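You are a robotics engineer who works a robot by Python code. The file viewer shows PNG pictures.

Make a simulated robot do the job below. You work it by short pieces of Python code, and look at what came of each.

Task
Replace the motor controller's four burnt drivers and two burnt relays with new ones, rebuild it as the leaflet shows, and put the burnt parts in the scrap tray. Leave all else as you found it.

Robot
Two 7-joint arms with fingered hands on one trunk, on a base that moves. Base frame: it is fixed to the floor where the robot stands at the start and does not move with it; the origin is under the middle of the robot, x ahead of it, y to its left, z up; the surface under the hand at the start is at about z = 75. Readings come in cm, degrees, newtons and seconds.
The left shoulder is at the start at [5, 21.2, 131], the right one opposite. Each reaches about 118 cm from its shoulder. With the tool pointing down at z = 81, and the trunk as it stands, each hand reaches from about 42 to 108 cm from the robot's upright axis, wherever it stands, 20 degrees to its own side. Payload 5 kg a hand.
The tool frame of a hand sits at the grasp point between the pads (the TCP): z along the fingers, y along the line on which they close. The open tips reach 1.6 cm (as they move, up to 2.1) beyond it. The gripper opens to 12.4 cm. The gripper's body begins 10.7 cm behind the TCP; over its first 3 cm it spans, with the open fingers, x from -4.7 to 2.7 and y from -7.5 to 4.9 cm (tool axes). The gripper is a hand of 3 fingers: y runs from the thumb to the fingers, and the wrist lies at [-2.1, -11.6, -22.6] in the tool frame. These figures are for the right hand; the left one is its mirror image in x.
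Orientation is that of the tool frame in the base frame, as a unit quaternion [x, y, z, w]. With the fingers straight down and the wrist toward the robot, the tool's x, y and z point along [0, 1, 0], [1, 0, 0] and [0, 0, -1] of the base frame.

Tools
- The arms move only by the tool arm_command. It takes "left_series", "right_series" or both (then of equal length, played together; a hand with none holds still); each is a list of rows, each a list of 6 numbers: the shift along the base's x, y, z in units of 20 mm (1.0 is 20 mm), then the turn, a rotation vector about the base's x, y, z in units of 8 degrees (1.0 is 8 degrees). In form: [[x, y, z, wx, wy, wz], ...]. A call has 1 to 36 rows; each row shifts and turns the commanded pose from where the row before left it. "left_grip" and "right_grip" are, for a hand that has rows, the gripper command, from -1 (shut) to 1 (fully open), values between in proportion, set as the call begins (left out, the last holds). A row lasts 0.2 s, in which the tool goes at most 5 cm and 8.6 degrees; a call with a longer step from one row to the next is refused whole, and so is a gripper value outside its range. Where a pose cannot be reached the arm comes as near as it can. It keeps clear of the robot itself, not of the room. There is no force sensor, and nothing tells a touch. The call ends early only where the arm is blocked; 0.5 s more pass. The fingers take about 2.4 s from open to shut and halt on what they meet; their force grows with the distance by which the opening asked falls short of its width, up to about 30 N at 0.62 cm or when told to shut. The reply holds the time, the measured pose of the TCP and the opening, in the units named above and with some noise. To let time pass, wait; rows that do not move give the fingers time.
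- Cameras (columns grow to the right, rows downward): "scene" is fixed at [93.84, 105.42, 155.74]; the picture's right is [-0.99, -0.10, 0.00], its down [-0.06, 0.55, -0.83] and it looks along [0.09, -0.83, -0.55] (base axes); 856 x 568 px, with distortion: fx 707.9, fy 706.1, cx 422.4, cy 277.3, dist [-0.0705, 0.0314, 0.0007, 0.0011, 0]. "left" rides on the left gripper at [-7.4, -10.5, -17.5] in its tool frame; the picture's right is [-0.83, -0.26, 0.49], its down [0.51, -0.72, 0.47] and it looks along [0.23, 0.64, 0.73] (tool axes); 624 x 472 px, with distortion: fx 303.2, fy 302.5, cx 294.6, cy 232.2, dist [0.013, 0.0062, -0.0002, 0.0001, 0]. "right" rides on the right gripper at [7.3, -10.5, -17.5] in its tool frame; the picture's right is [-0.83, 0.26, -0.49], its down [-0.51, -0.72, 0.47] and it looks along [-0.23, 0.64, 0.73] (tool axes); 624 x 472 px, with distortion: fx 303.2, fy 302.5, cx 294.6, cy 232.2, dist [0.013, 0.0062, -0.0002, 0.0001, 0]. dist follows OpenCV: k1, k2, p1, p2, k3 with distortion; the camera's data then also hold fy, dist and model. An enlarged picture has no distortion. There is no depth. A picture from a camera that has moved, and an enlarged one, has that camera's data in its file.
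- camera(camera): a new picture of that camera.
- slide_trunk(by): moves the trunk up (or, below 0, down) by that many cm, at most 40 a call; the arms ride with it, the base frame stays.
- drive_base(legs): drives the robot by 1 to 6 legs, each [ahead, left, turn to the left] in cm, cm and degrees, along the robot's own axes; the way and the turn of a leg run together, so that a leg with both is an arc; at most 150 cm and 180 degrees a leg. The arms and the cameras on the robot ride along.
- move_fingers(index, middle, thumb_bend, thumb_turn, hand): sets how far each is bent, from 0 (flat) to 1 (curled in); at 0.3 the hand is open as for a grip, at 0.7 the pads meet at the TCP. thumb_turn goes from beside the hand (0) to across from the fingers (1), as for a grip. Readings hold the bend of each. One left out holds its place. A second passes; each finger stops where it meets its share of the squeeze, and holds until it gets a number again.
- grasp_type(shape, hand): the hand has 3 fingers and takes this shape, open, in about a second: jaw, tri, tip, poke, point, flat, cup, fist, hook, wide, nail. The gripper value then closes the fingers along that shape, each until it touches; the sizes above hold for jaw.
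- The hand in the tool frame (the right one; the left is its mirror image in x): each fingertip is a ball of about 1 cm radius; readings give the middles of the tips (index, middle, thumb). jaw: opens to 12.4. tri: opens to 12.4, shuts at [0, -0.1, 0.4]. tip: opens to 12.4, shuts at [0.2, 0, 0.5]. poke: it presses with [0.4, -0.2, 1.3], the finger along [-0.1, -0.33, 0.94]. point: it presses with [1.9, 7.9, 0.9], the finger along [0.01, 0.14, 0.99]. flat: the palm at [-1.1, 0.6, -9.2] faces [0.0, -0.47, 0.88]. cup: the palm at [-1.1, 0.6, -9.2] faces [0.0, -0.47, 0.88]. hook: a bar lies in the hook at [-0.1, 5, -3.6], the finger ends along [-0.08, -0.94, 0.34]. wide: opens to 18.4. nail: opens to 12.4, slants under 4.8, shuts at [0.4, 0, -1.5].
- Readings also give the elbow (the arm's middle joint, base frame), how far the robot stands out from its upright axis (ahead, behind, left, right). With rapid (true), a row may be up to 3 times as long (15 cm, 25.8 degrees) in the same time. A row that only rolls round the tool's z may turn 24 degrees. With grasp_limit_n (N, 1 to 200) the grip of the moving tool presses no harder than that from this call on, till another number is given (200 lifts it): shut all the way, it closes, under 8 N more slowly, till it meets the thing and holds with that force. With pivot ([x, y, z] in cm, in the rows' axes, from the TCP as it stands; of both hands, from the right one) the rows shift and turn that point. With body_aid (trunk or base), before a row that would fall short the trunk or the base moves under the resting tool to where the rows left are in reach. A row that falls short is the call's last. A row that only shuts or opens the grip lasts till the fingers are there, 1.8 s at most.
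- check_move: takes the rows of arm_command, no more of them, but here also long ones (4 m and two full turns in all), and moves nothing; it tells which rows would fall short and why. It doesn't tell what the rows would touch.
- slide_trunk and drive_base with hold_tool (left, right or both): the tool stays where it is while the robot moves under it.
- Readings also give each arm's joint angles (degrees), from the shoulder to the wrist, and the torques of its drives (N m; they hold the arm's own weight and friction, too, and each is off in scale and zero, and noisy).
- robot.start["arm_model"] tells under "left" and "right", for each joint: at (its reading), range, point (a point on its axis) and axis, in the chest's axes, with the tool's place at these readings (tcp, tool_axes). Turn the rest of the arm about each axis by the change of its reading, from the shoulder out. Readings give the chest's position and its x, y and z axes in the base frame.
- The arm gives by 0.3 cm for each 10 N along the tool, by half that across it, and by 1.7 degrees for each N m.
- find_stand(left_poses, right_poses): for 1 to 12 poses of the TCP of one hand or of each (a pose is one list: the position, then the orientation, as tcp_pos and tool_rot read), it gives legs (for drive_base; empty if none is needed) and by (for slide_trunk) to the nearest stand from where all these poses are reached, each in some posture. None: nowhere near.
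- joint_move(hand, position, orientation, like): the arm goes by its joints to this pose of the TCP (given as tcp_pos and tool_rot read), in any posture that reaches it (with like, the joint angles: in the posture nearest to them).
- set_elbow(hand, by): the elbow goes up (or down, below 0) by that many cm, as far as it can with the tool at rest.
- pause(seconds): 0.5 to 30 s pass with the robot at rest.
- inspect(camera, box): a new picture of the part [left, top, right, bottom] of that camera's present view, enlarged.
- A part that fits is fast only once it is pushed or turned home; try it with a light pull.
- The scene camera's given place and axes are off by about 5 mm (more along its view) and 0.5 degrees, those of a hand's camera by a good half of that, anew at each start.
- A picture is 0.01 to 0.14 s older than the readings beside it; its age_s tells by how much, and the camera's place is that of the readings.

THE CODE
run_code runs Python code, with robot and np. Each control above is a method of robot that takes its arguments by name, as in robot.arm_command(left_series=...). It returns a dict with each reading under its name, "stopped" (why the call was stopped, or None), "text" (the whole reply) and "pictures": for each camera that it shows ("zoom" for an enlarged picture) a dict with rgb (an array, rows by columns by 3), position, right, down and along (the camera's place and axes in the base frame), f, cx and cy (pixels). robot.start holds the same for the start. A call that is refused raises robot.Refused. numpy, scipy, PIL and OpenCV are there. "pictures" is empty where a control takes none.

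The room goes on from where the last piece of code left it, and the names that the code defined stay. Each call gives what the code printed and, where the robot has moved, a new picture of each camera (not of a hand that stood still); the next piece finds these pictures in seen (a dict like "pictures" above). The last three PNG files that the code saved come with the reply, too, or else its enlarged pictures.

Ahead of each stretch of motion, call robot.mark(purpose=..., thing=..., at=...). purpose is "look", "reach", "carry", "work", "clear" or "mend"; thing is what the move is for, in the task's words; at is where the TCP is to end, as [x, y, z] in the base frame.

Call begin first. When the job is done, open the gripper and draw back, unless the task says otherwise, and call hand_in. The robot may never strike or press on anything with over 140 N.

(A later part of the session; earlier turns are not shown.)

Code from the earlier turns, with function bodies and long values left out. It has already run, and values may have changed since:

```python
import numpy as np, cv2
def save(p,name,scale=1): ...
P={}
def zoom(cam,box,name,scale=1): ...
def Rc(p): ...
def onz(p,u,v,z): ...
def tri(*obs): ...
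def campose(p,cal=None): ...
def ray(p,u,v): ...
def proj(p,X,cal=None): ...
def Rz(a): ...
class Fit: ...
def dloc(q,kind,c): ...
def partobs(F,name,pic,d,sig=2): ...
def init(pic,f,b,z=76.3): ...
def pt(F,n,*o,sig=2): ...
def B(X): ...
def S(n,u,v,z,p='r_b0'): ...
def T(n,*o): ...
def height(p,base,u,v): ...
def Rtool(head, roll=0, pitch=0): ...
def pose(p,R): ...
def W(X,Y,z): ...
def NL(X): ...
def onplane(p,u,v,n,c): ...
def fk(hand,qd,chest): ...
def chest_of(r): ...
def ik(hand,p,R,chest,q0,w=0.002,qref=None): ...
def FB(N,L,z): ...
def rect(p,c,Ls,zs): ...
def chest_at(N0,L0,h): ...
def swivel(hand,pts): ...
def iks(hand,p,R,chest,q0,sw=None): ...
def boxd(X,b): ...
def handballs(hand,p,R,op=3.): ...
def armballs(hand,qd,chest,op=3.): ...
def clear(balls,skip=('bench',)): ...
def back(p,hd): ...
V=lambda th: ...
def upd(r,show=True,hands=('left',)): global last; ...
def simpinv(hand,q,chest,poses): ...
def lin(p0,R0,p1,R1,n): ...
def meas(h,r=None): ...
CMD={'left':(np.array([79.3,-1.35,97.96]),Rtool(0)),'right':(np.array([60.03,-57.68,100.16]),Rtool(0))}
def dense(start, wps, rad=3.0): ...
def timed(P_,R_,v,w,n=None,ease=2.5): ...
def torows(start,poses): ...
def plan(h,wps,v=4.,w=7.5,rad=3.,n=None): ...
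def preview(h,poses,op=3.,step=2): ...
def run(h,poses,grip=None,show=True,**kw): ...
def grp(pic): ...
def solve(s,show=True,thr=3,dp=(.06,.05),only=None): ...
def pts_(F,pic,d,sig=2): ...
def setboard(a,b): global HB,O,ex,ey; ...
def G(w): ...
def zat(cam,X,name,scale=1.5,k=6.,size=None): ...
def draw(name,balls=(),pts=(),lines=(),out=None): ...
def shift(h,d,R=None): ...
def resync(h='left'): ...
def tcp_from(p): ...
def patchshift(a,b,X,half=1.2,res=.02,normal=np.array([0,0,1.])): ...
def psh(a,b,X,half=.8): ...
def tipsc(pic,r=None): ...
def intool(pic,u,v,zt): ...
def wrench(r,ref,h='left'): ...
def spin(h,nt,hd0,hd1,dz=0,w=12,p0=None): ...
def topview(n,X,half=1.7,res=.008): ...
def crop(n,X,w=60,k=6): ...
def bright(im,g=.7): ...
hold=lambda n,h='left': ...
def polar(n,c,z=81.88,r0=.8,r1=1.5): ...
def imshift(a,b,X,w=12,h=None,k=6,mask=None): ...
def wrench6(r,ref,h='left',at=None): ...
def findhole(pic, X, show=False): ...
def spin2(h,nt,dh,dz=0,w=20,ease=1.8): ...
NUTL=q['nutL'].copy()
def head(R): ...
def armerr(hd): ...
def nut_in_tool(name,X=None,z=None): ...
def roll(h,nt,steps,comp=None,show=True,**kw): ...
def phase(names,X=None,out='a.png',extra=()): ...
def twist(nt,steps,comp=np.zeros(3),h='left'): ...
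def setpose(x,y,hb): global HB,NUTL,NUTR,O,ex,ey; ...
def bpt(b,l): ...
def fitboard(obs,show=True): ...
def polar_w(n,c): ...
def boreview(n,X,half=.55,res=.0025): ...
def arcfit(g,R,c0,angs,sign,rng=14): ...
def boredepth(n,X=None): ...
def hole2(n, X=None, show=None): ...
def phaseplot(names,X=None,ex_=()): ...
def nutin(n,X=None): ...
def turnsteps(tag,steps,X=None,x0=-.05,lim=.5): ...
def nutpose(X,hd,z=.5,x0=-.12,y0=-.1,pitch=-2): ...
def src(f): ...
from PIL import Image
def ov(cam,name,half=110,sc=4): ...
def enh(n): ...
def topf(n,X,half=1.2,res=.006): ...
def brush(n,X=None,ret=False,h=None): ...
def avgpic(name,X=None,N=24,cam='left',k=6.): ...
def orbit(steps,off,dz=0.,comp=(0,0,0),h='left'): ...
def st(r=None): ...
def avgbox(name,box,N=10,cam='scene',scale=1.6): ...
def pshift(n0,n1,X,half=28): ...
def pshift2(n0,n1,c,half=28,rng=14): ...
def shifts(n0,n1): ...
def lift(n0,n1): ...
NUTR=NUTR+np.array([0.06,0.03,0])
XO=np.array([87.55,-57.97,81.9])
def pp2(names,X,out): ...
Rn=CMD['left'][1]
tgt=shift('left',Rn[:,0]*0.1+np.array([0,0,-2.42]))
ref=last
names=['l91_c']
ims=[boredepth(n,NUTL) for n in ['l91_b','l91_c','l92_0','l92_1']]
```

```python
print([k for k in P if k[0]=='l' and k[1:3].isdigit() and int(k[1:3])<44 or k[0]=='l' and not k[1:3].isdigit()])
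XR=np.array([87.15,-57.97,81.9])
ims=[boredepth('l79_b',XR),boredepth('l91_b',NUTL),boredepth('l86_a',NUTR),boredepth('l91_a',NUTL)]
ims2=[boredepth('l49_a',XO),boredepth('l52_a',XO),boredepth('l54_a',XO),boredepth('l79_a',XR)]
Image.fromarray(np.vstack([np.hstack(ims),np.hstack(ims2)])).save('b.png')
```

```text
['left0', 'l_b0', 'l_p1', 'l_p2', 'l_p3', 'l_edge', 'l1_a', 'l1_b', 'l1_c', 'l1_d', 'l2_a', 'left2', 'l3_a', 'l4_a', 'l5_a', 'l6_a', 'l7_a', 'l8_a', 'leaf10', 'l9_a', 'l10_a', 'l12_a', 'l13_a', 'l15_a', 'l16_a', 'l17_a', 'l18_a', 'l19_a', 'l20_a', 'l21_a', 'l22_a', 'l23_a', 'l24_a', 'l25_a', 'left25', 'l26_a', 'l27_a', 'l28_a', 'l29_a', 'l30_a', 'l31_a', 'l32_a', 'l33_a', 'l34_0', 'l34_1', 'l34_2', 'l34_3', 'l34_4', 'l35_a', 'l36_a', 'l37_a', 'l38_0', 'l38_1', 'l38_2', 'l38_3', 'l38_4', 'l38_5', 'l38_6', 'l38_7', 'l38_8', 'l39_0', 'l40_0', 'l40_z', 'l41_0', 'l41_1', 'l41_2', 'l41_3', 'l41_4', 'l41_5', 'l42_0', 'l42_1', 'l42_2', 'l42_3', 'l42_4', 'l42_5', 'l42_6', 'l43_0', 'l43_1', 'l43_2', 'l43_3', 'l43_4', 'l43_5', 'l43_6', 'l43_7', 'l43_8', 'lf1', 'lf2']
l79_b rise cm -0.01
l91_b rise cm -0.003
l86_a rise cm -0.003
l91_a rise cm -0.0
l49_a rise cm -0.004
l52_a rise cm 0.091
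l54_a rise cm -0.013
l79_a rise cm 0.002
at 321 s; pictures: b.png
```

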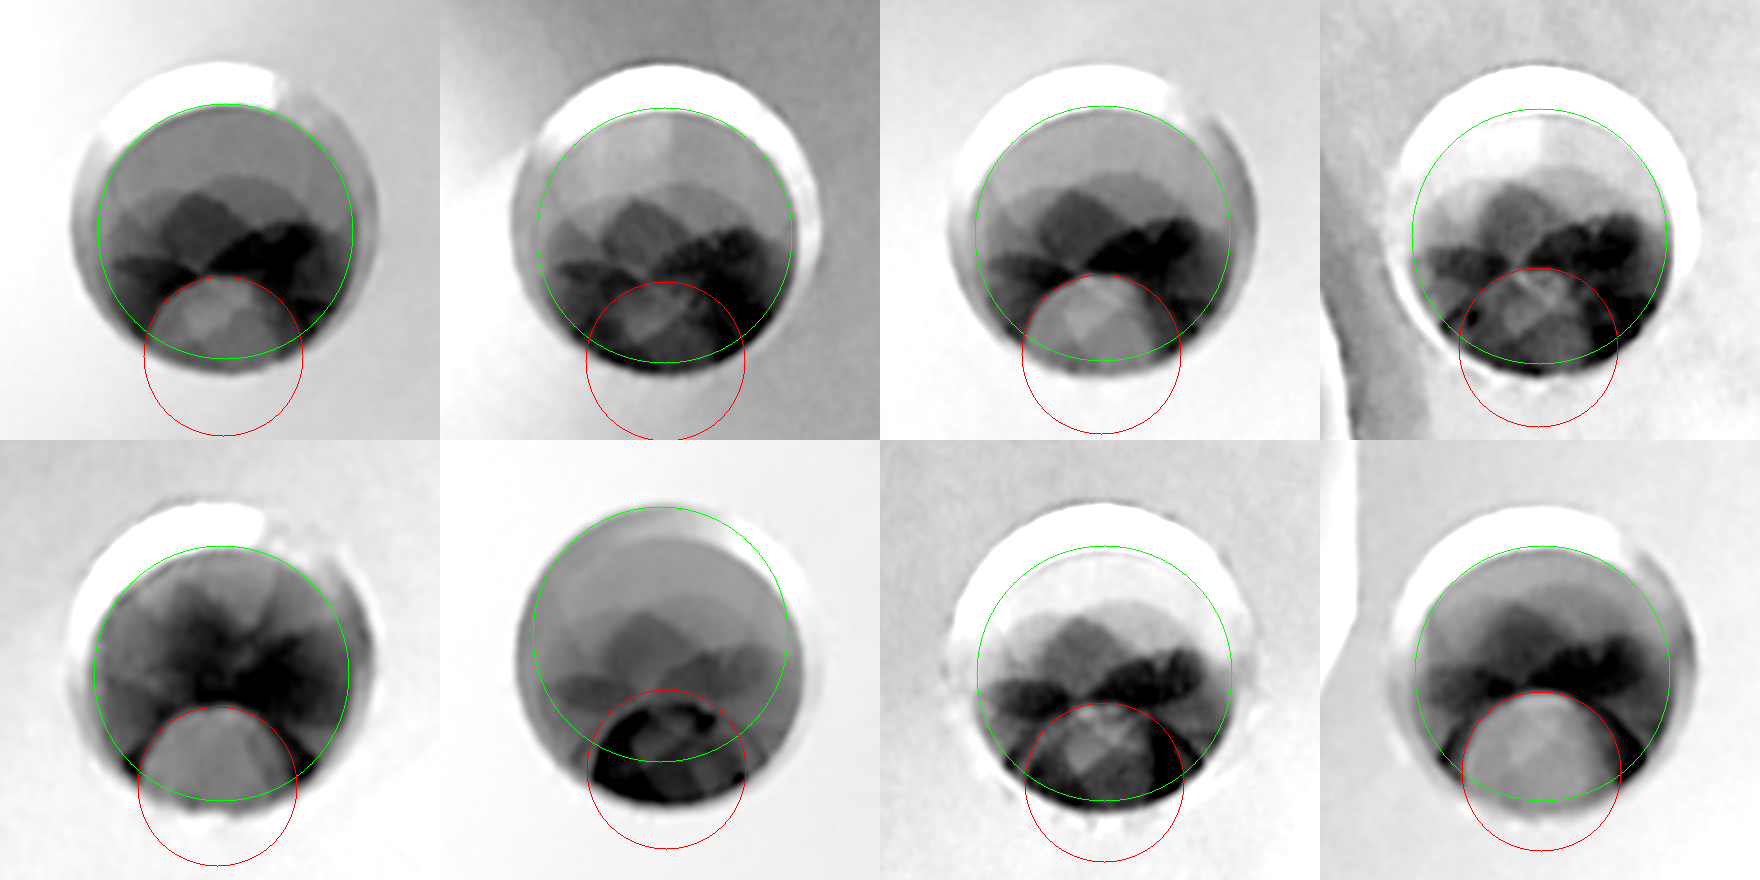

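```python
robot.mark(purpose='mend',thing='left thumb nut',at=[103.75,-47.8,80.22])
c0=CMD['left']; tgt=(np.array([c0[0][0]-0.02,c0[0][1]-0.02,80.08]),c0[1])
r=run('left',[c0]*2+plan('left',[tgt],n=3),grip=G(3.1),show=False); st()
robot.mark(purpose='work',thing='left thumb nut',at=[103.7,-47.9,83.5])
r=run('left',hold(1),grip=-1,grasp_limit_n=16,show=False); st()
nutin('l93_c',NUTL); zat('right',NUTL,'r93_c',scale=1.5,k=6); print(wrench(last,ref)[0]); phaseplot(['l92_1','l93_c'],NUTL)
```

```text
err [-0.15  0.23  0.14] [ 0.15 -0.05 -0.05] 
323.3 [103.78, -47.71, 80.22] hd -38.0 w 3.36 [0.71, 0.93, 0.5, 1.0] I [-0.4, 2.64, -1.53] T [-0.3, -2.65, -1.62] elbow z 122.93 q1 51.32
  err [-0.1   0.17  0.18] [ 0.05 -0.1   0.05] 
324.8 [103.83, -47.77, 80.26] hd -37.9 w 2.16 [0.73, 0.94, 0.5, 1.0] I [-0.66, 1.67, -1.44] T [-0.32, -2.43, -1.65] elbow z 123.14 q1 50.25
   nut in tool: cam [-0.52 -0.38 -1.77] readings [-0.45 -0.26 -1.65]
[-1.877  0.693 -3.447]
at 325 s; pictures: scene, left, l93_c.png, r93_c.png, a.png
```

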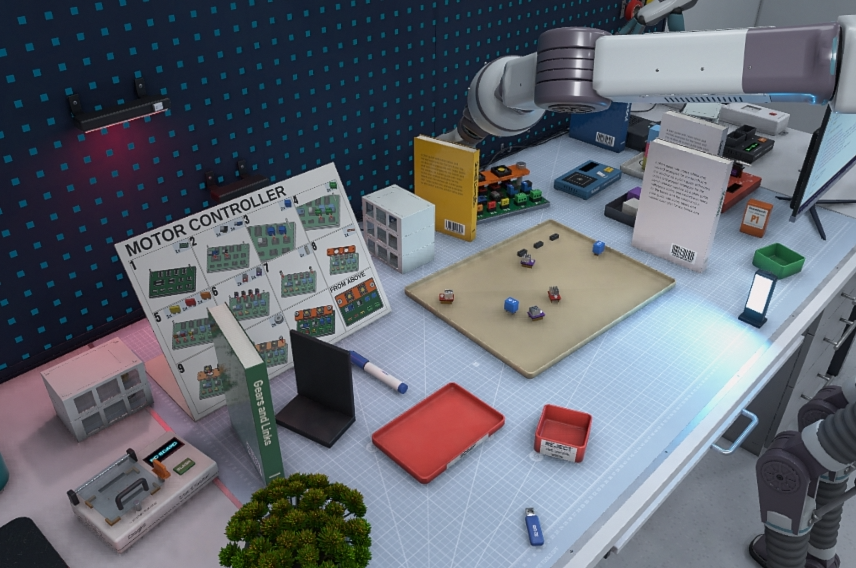

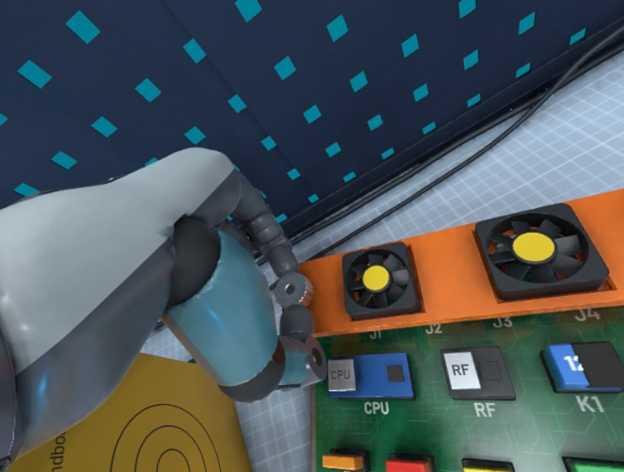

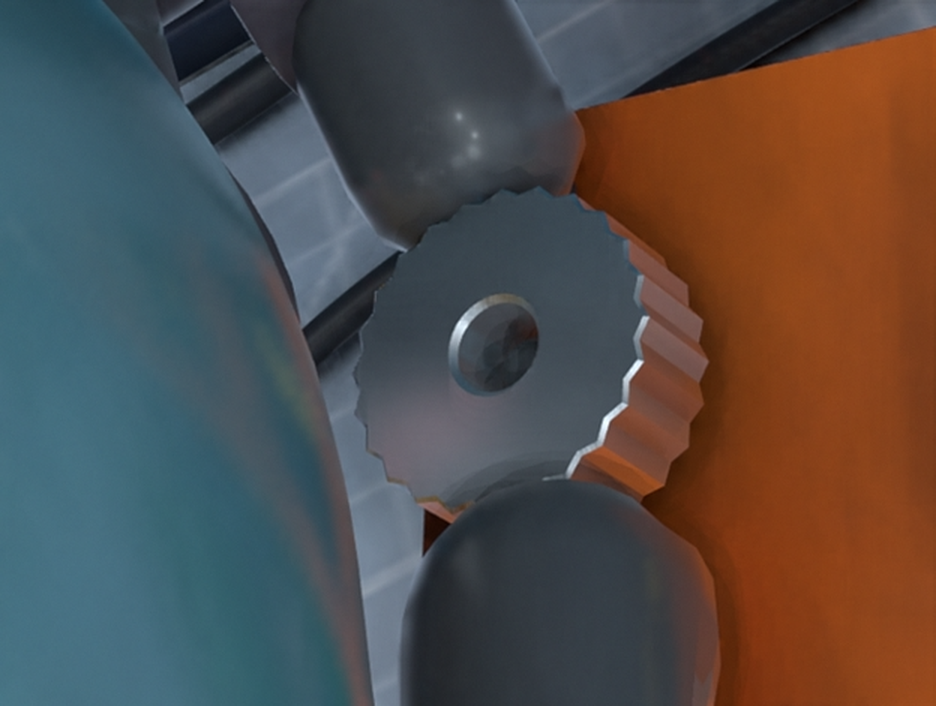

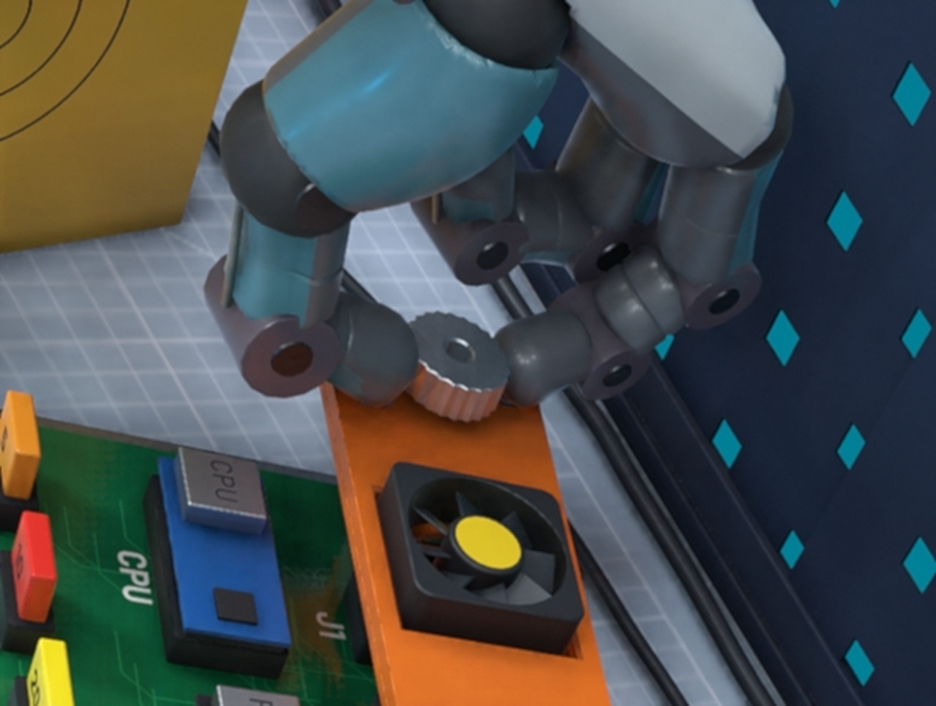

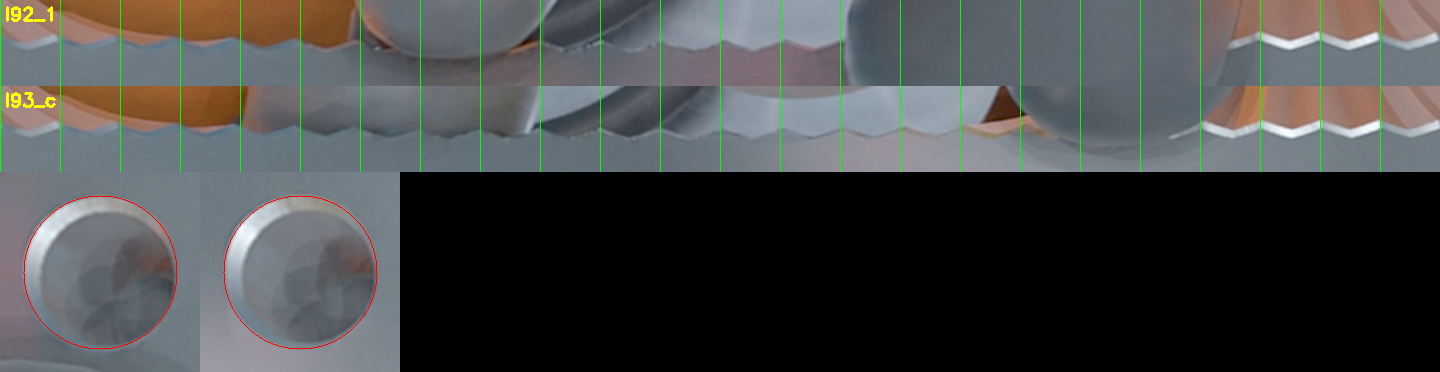

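```python
r=run('left',hold(6),show=False); st()
nutin('l93_d',NUTL); print(wrench(last,ref)[0]); phaseplot(['l93_c','l93_d'],NUTL)
```

```text
err [-0.02  0.26  0.16] [ 0.15 -0.05  0.05] 
326.1 [103.91, -47.68, 80.24] hd -37.9 w 1.75 [0.73, 1.0, 0.5, 1.0] I [-0.61, 1.62, -1.54] T [-0.27, -2.3, -1.71] elbow z 123.14 q1 50.35
   nut in tool: cam [-0.56 -0.28 -1.76] readings [-0.57 -0.27 -1.67]
[-1.868 -0.518 -3.855]
at 326 s; pictures: scene, left, l93_d.png, a.png
```

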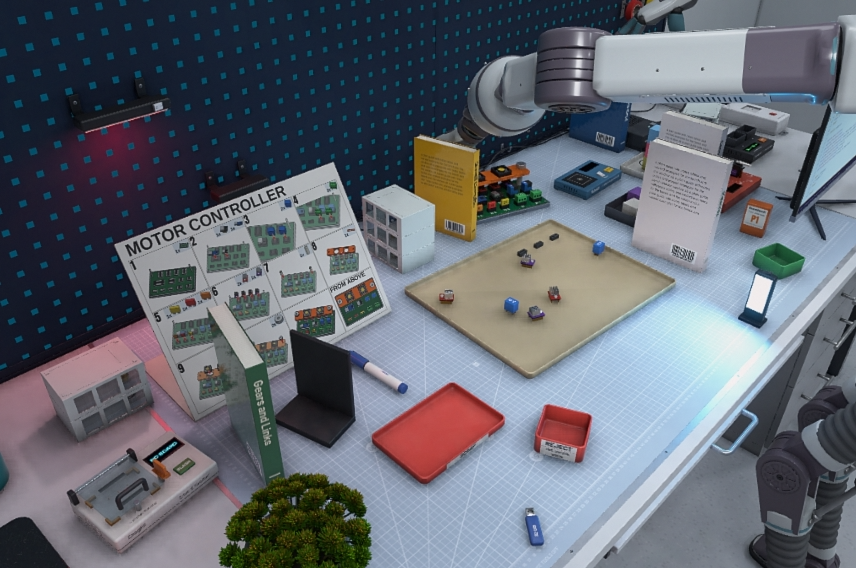

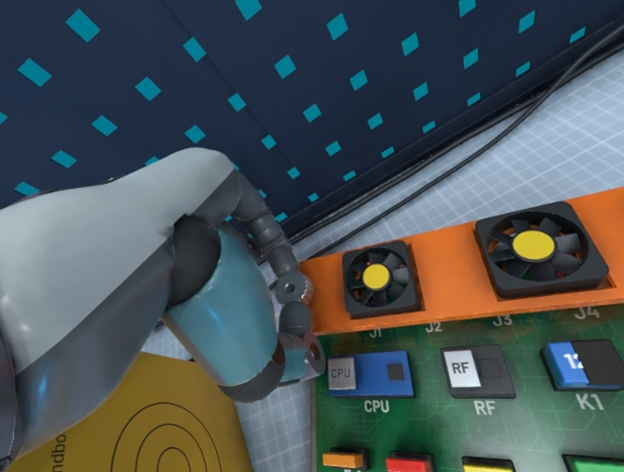

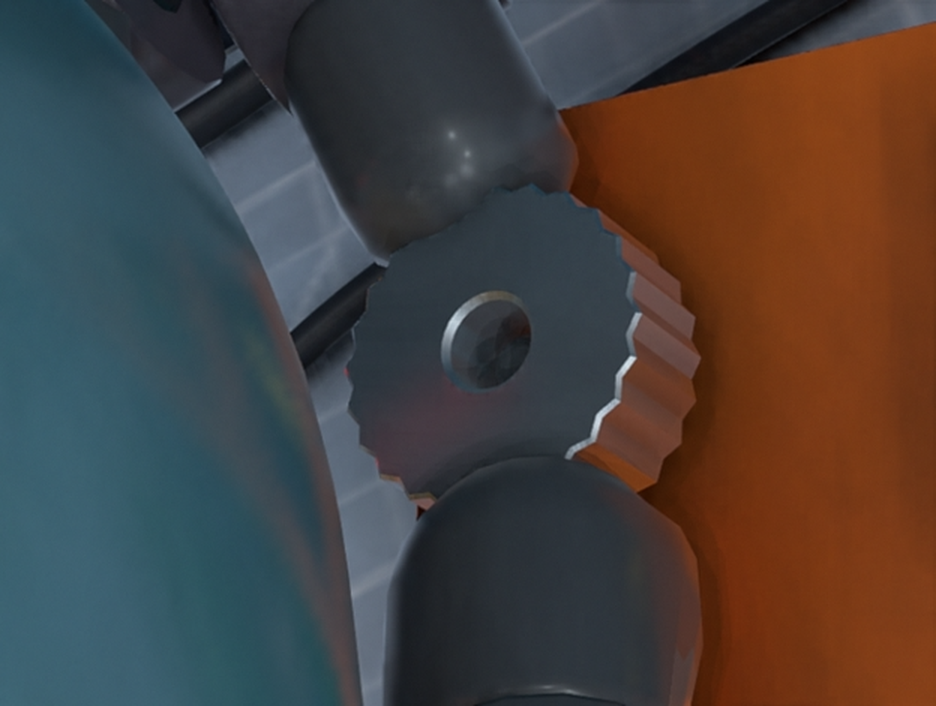

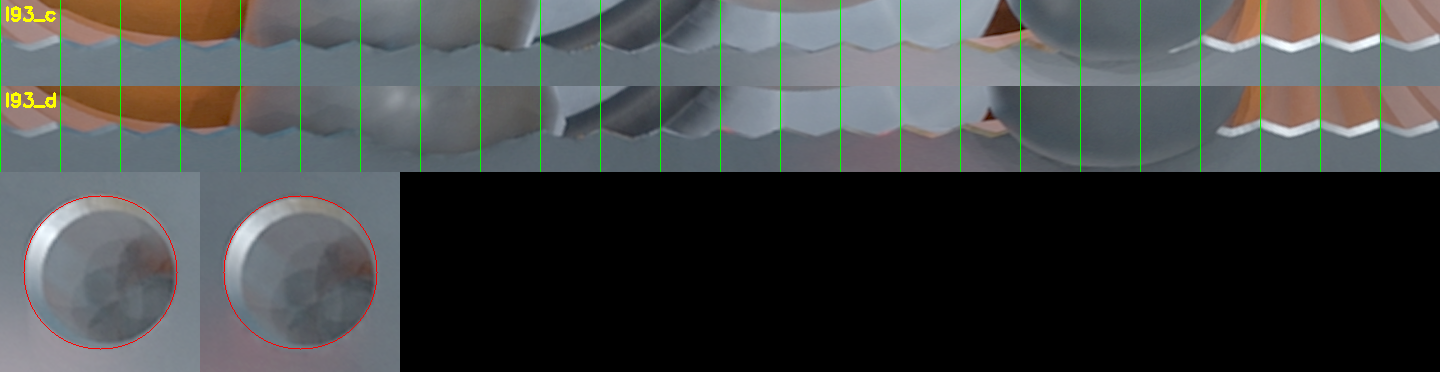

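```python
Rn=CMD['left'][1]
r=run('left',[shift('left',-Rn[:,0]*0.1+np.array([0,0,0.05]))]*5,grip=-1,grasp_limit_n=26,show=False); st()
nutin('l93_e',NUTL); print(wrench(last,ref)[0]); phaseplot(['l93_d','l93_e'],NUTL)
```

```text
err [0.14 0.44 0.16] [-0.05 -0.15  0.21] 
327.2 [104.0, -47.58, 80.29] hd -37.8 w 1.49 [0.74, 1.0, 0.5, 1.0] I [-1.37, 1.4, -1.49] T [-0.08, -2.15, -1.61] elbow z 123.14 q1 51.84
   nut in tool: cam [-0.6  -0.24 -1.66] readings [-0.71 -0.28 -1.62]
[-3.162 -2.917 -2.488]
at 327 s; pictures: scene, l93_e.png, a.png
```

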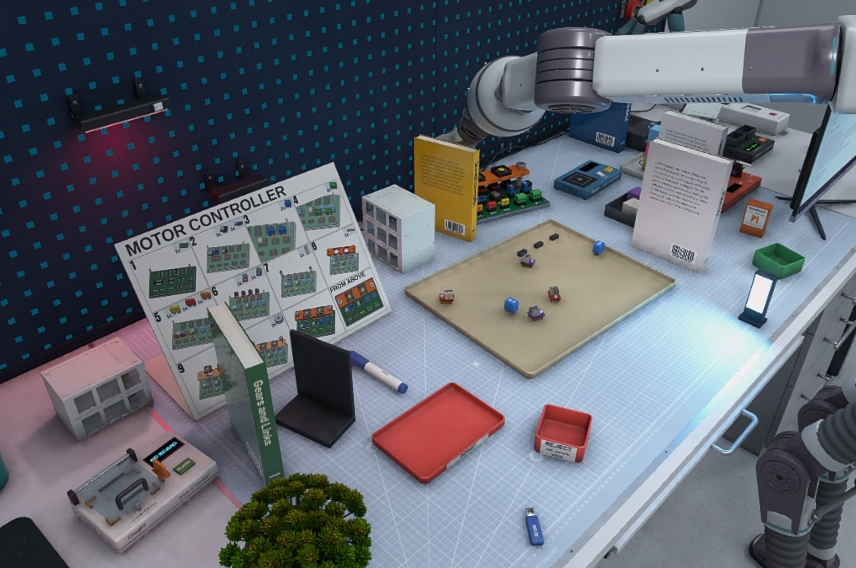

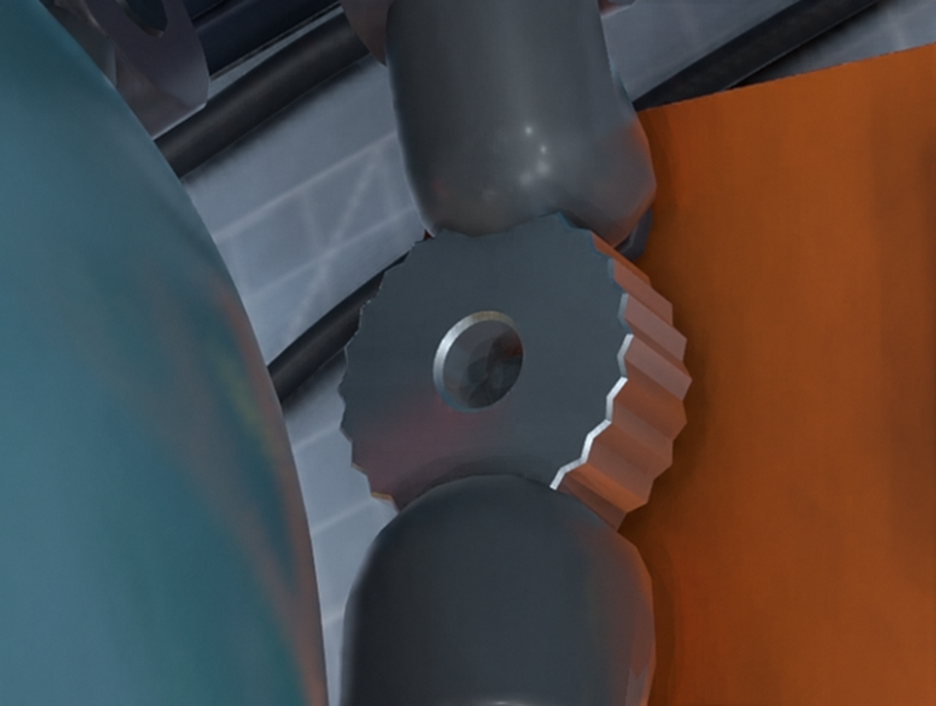

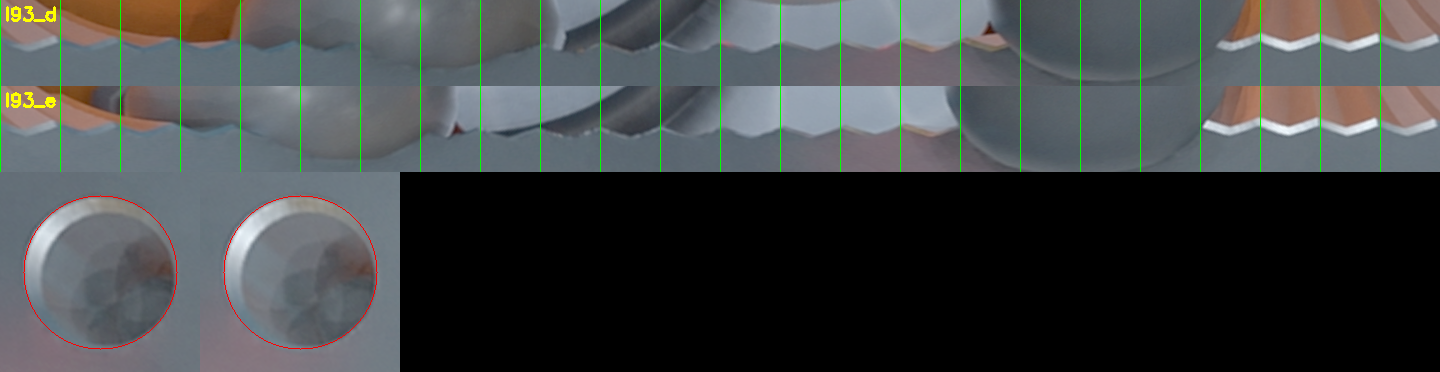

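```python
robot.mark(purpose='mend',thing='left thumb nut',at=[103.9,-47.7,80.2])
c0=CMD['left']; Rn=c0[1]; tgt=(np.array([c0[0][0],c0[0][1],79.8])+Rn[:,0]*0.3,c0[1])
r=run('left',[c0]*2+plan('left',[tgt],n=2),grip=G(3.0),show=False); st()
nutin('l94_a',NUTL)
robot.mark(purpose='work',thing='left thumb nut',at=[103.9,-47.7,83.5])
r=run('left',hold(6),grip=-1,grasp_limit_n=20,show=False); st()
nutin('l94_c',NUTL); zat('right',NUTL,'r94_c',scale=1.5,k=6); print(wrench(last,ref)[0]); phaseplot(['l93_e','l94_a','l94_c'],NUTL)
```

```text
err [-0.23  0.05  0.57] [-0.05 -0.15 -0.05] 
329.3 [103.82, -47.73, 80.37] hd -38.0 w 3.18 [0.71, 0.93, 0.5, 1.0] I [-0.41, 2.68, -1.4] T [-0.32, -2.69, -1.61] elbow z 123.09 q1 46.34
   nut in tool: cam [-0.49 -0.1  -1.55] readings [-0.48 -0.23 -1.54]
  err [0.03 0.08 0.56] [-0.16 -0.2  -0.05] 
331.0 [104.08, -47.7, 80.36] hd -38.0 w 2.45 [0.72, 0.94, 0.5, 1.0] I [-0.52, 2.03, -1.35] T [-0.17, -2.56, -1.61] elbow z 123.09 q1 44.67
   nut in tool: cam [-0.64 -0.39 -1.73] readings [-0.66 -0.41 -1.55]
[-3.807  2.013 -8.33 ]
at 332 s; pictures: scene, left, l94_c.png, r94_c.png, a.png
```

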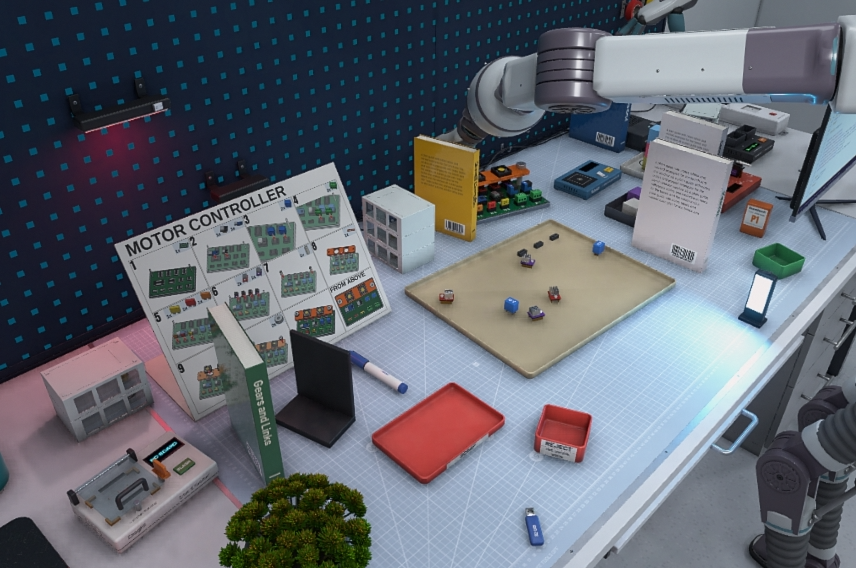

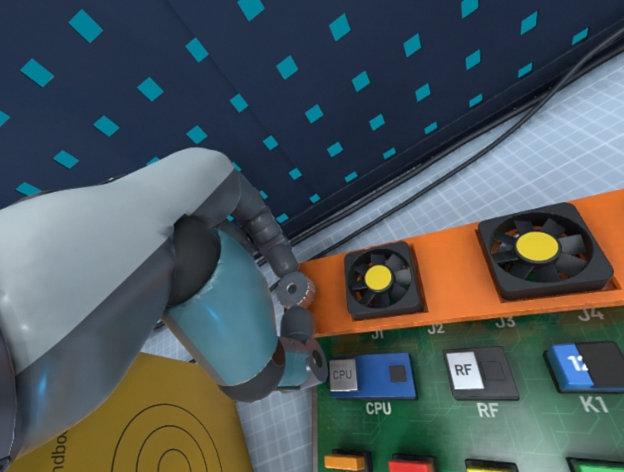

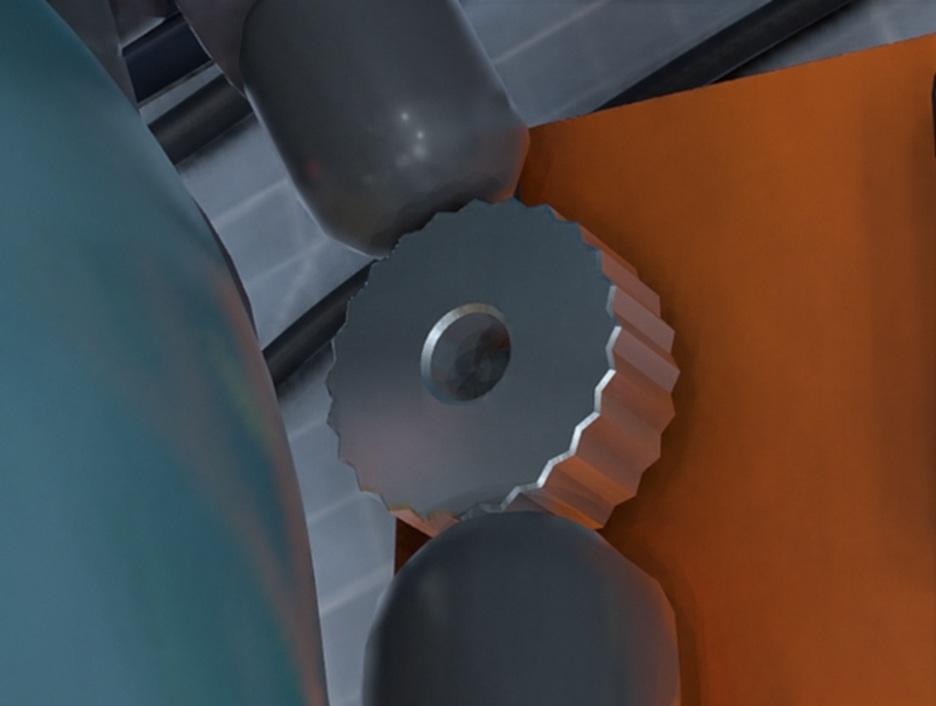

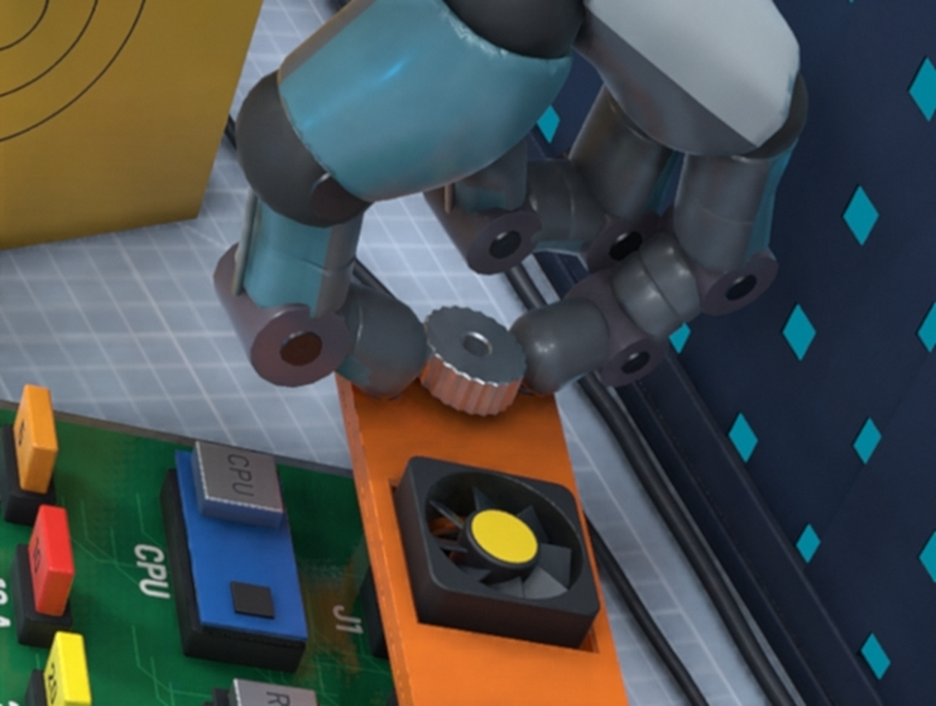

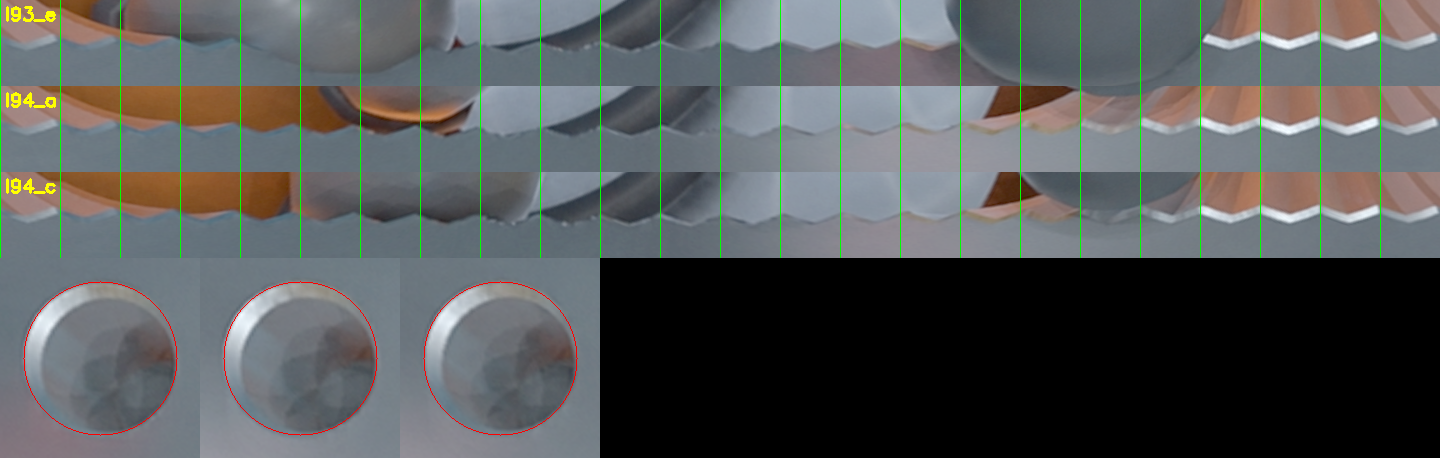

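```python
r=run('left',hold(9),show=False); st()
nutin('l94_d',NUTL); print(wrench(last,ref)[0]); phaseplot(['l94_c','l94_d'],NUTL)
```

```text
err [-0.17  0.12  0.44] [-0.1  -0.05 -0.3 ] 
333.6 [103.88, -47.66, 80.24] hd -38.3 w 1.77 [0.74, 1.0, 0.5, 1.0] I [-0.56, 1.61, -1.64] T [-0.29, -2.25, -1.68] elbow z 122.76 q1 48.17
   nut in tool: cam [-0.71 -0.33 -1.91] readings [-0.58 -0.23 -1.66]
[-1.39  -0.821 -6.326]
at 334 s; pictures: scene, left, l94_d.png, a.png
```

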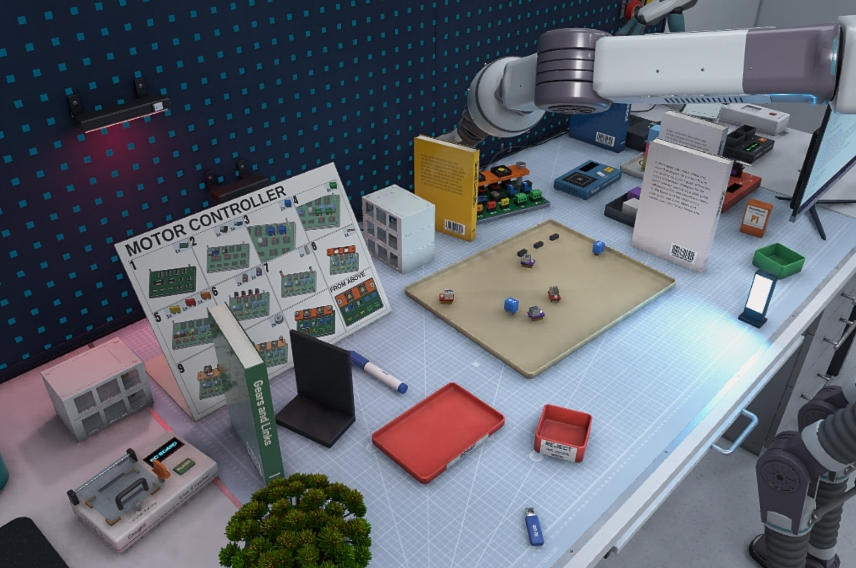

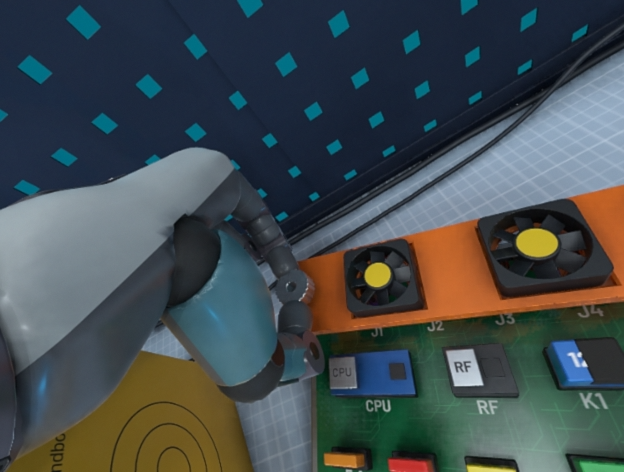

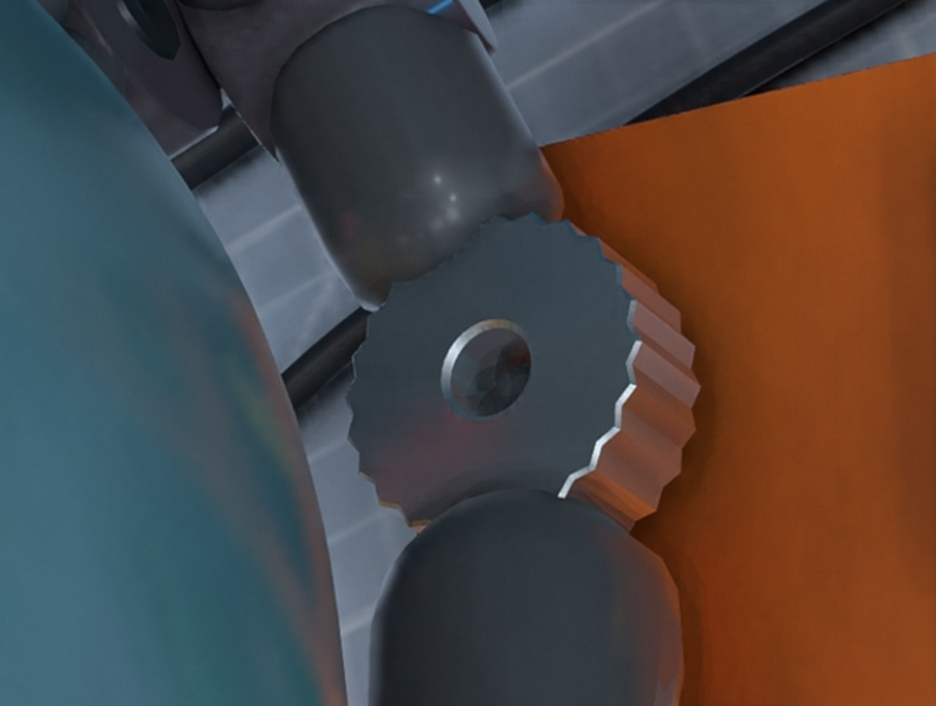

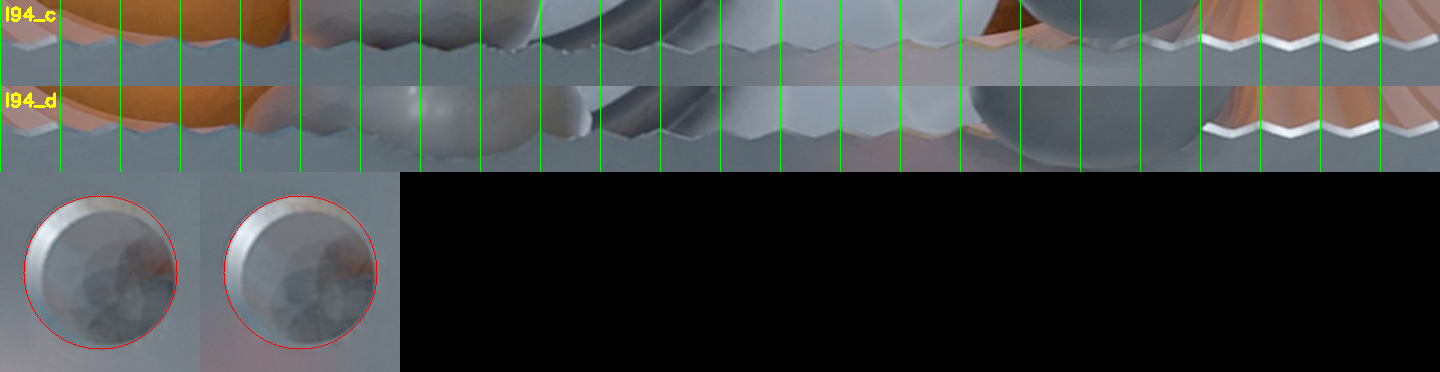

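```python
names=['l94_d']
for i,dz in enumerate([0.9,0.25,0.2]):
    kw=dict(grasp_limit_n=24) if i==0 else {}
    r=run('left',[shift('left',[0.0,0,dz*k/3]) for k in (1,2,3)] if dz>.35 else [shift('left',[0,0,dz])],show=False,**kw); st()
    n='l95_%d'%i; nutin(n,NUTL); names.append(n); zat('right',NUTL,'r95_%d'%i,scale=1.5,k=6)
    F_=wrench(last,ref)[0]; print('   F',F_)
    if F_[2]>11.5 or last['left_tcp_pos'][2]>CMD['left'][0][2]-0.12: break
phaseplot(names,NUTL)
```

```text
err [ 0.02  0.34 -0.36] [ 0.26 -0.    0.1 ] 
334.6 [104.07, -47.44, 80.34] hd -37.9 w 1.51 [0.74, 1.0, 0.5, 1.0] I [-0.73, 1.55, -1.49] T [-0.15, -2.22, -1.68] elbow z 123.02 q1 58.56
   nut in tool: cam [-0.75 -0.18 -1.5 ] readings [-0.86 -0.25 -1.57]
   F [-4.711  0.863  6.99 ]
  err [ 0.02  0.34 -0.56] [0.46 0.1  0.1 ] 
335.1 [104.07, -47.44, 80.39] hd -37.9 w 1.51 [0.74, 1.0, 0.5, 1.0] I [-0.77, 1.64, -1.41] T [-0.15, -2.22, -1.68] elbow z 123.01 q1 60.83
   nut in tool: cam [-0.81 -0.27 -1.6 ] readings [-0.85 -0.26 -1.52]
   F [-5.773  1.503 10.366]
  err [ 0.04  0.22 -0.59] [0.46 0.1  0.1 ] 
335.6 [104.09, -47.56, 80.56] hd -37.9 w 1.49 [0.74, 1.0, 0.5, 1.0] I [-0.77, 1.64, -1.41] T [-0.25, -2.19, -1.69] elbow z 122.73 q1 61.53
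   nut in tool: cam [-0.79 -0.15 -1.29] readings [-0.77 -0.35 -1.35]
   F [-6.306  1.77  11.354]
at 336 s; pictures: scene, left, l95_2.png, r95_2.png, a.png
```

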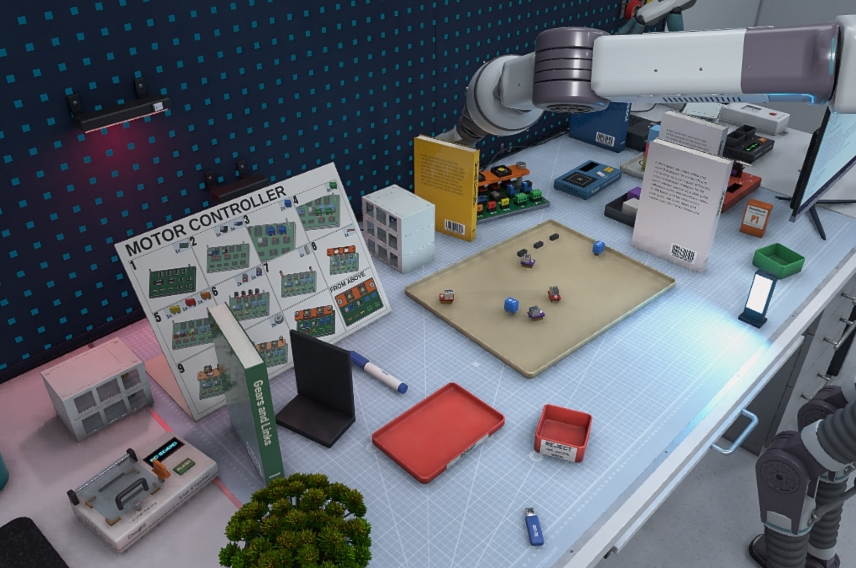

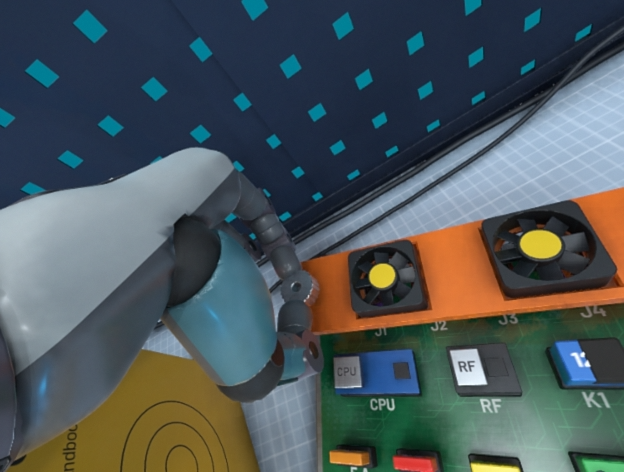

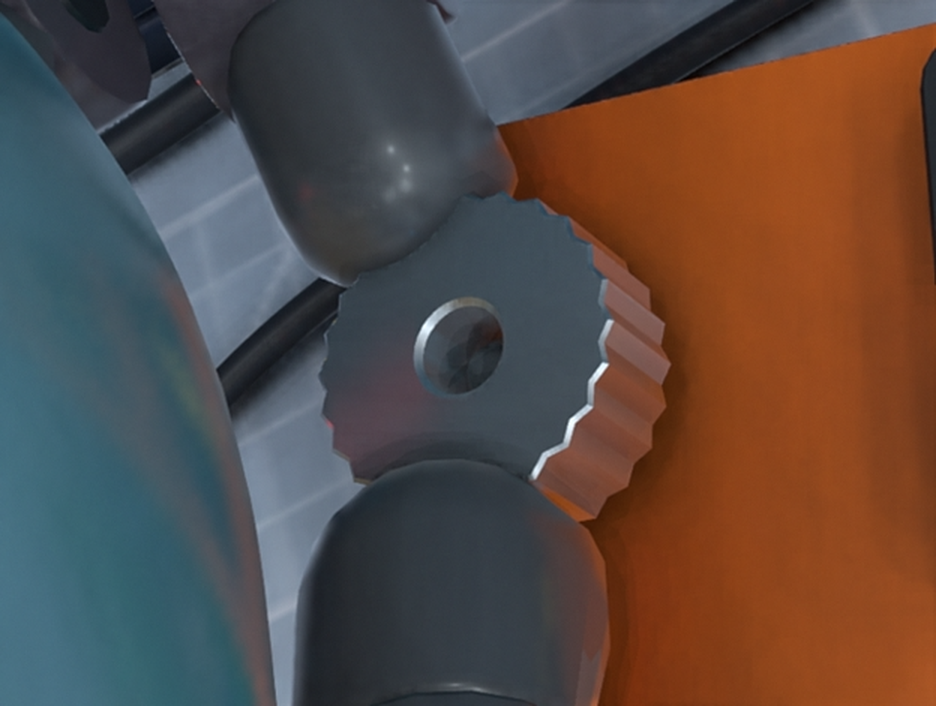

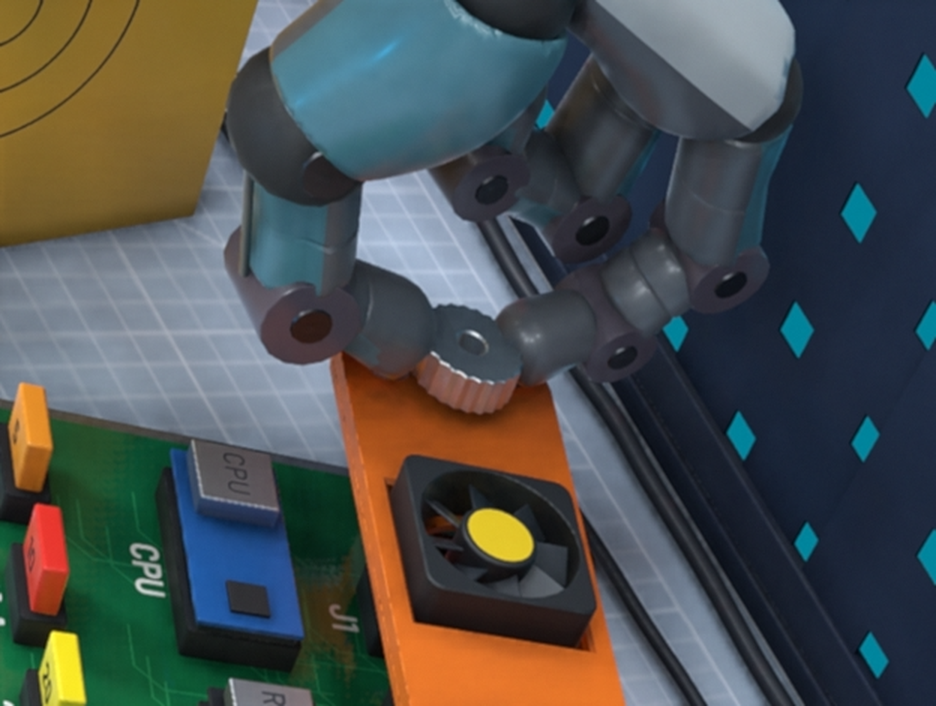

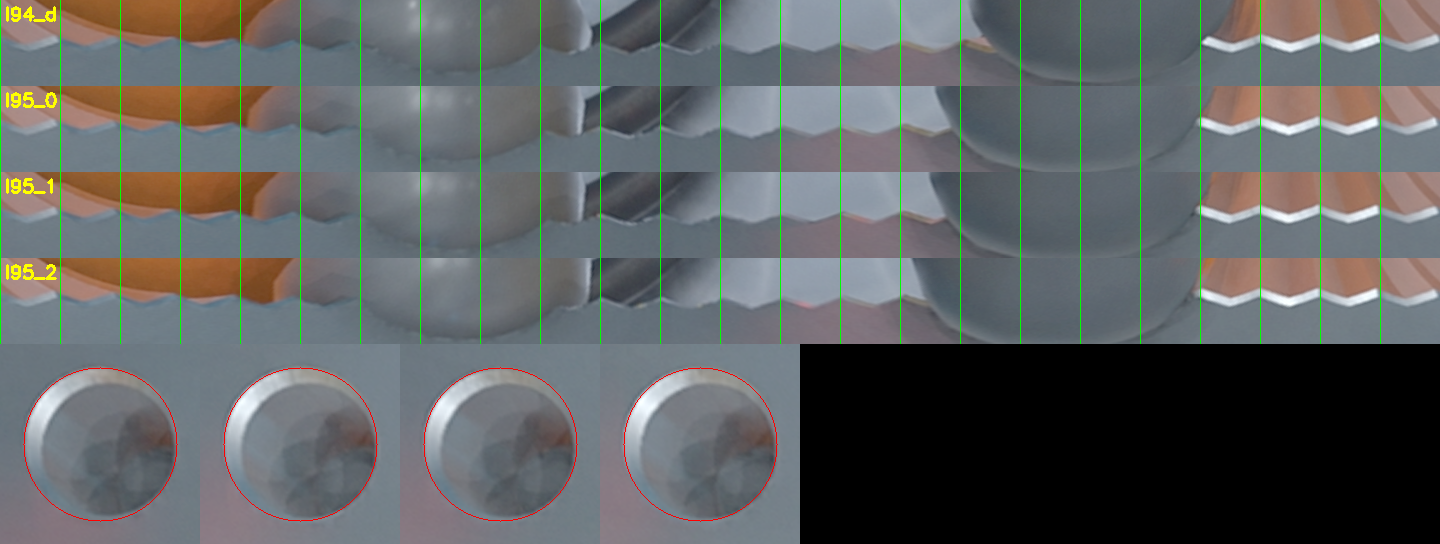

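```python
Rn=CMD['left'][1]
r=run('left',[shift('left',Rn[:,0]*0.15+np.array([0,0,0.1])),shift('left',Rn[:,0]*0.2+np.array([0,0,0.25]))],show=False,grasp_limit_n=30); st()
nutin('l95_3',NUTL); zat('right',NUTL,'r95_3',scale=1.5,k=6); print('   F',wrench(last,ref)[0])
print({k:pshift2('r95_2','r95_3',c,half=h).tolist() for k,(c,h) in {'bore':((315,228),14),'teeth':((312,262),14),'fan':((330,358),28),'fanc':((278,318),18),'cpu':((155,322),28),'book':((115,135),28),'mat':((80,215),28),'cable':((450,400),28)}.items()})
```

```text
err [-0.05  0.21 -0.75] [ 0.51 -0.01 -0.05] 
336.3 [104.12, -47.42, 80.65] hd -38.0 w 1.16 [0.74, 1.0, 0.5, 1.0] I [-0.45, 1.51, -1.38] T [-0.39, -2.14, -1.58] elbow z 123.21 q1 63.81
   nut in tool: cam [-0.99 -0.26 -1.31] readings [-0.9  -0.28 -1.26]
   F [-3.412  0.732 12.092]
{'bore': [0.66, -0.96], 'teeth': [-0.52, -1.94], 'fan': [-0.23, -1.56], 'fanc': [-0.04, -1.64], 'cpu': [0.05, -1.44], 'book': [-0.27, -1.27], 'mat': [0.05, -1.29], 'cable': [0.88, 0.1]}
at 336 s; pictures: scene, left, l95_3.png, r95_3.png
```

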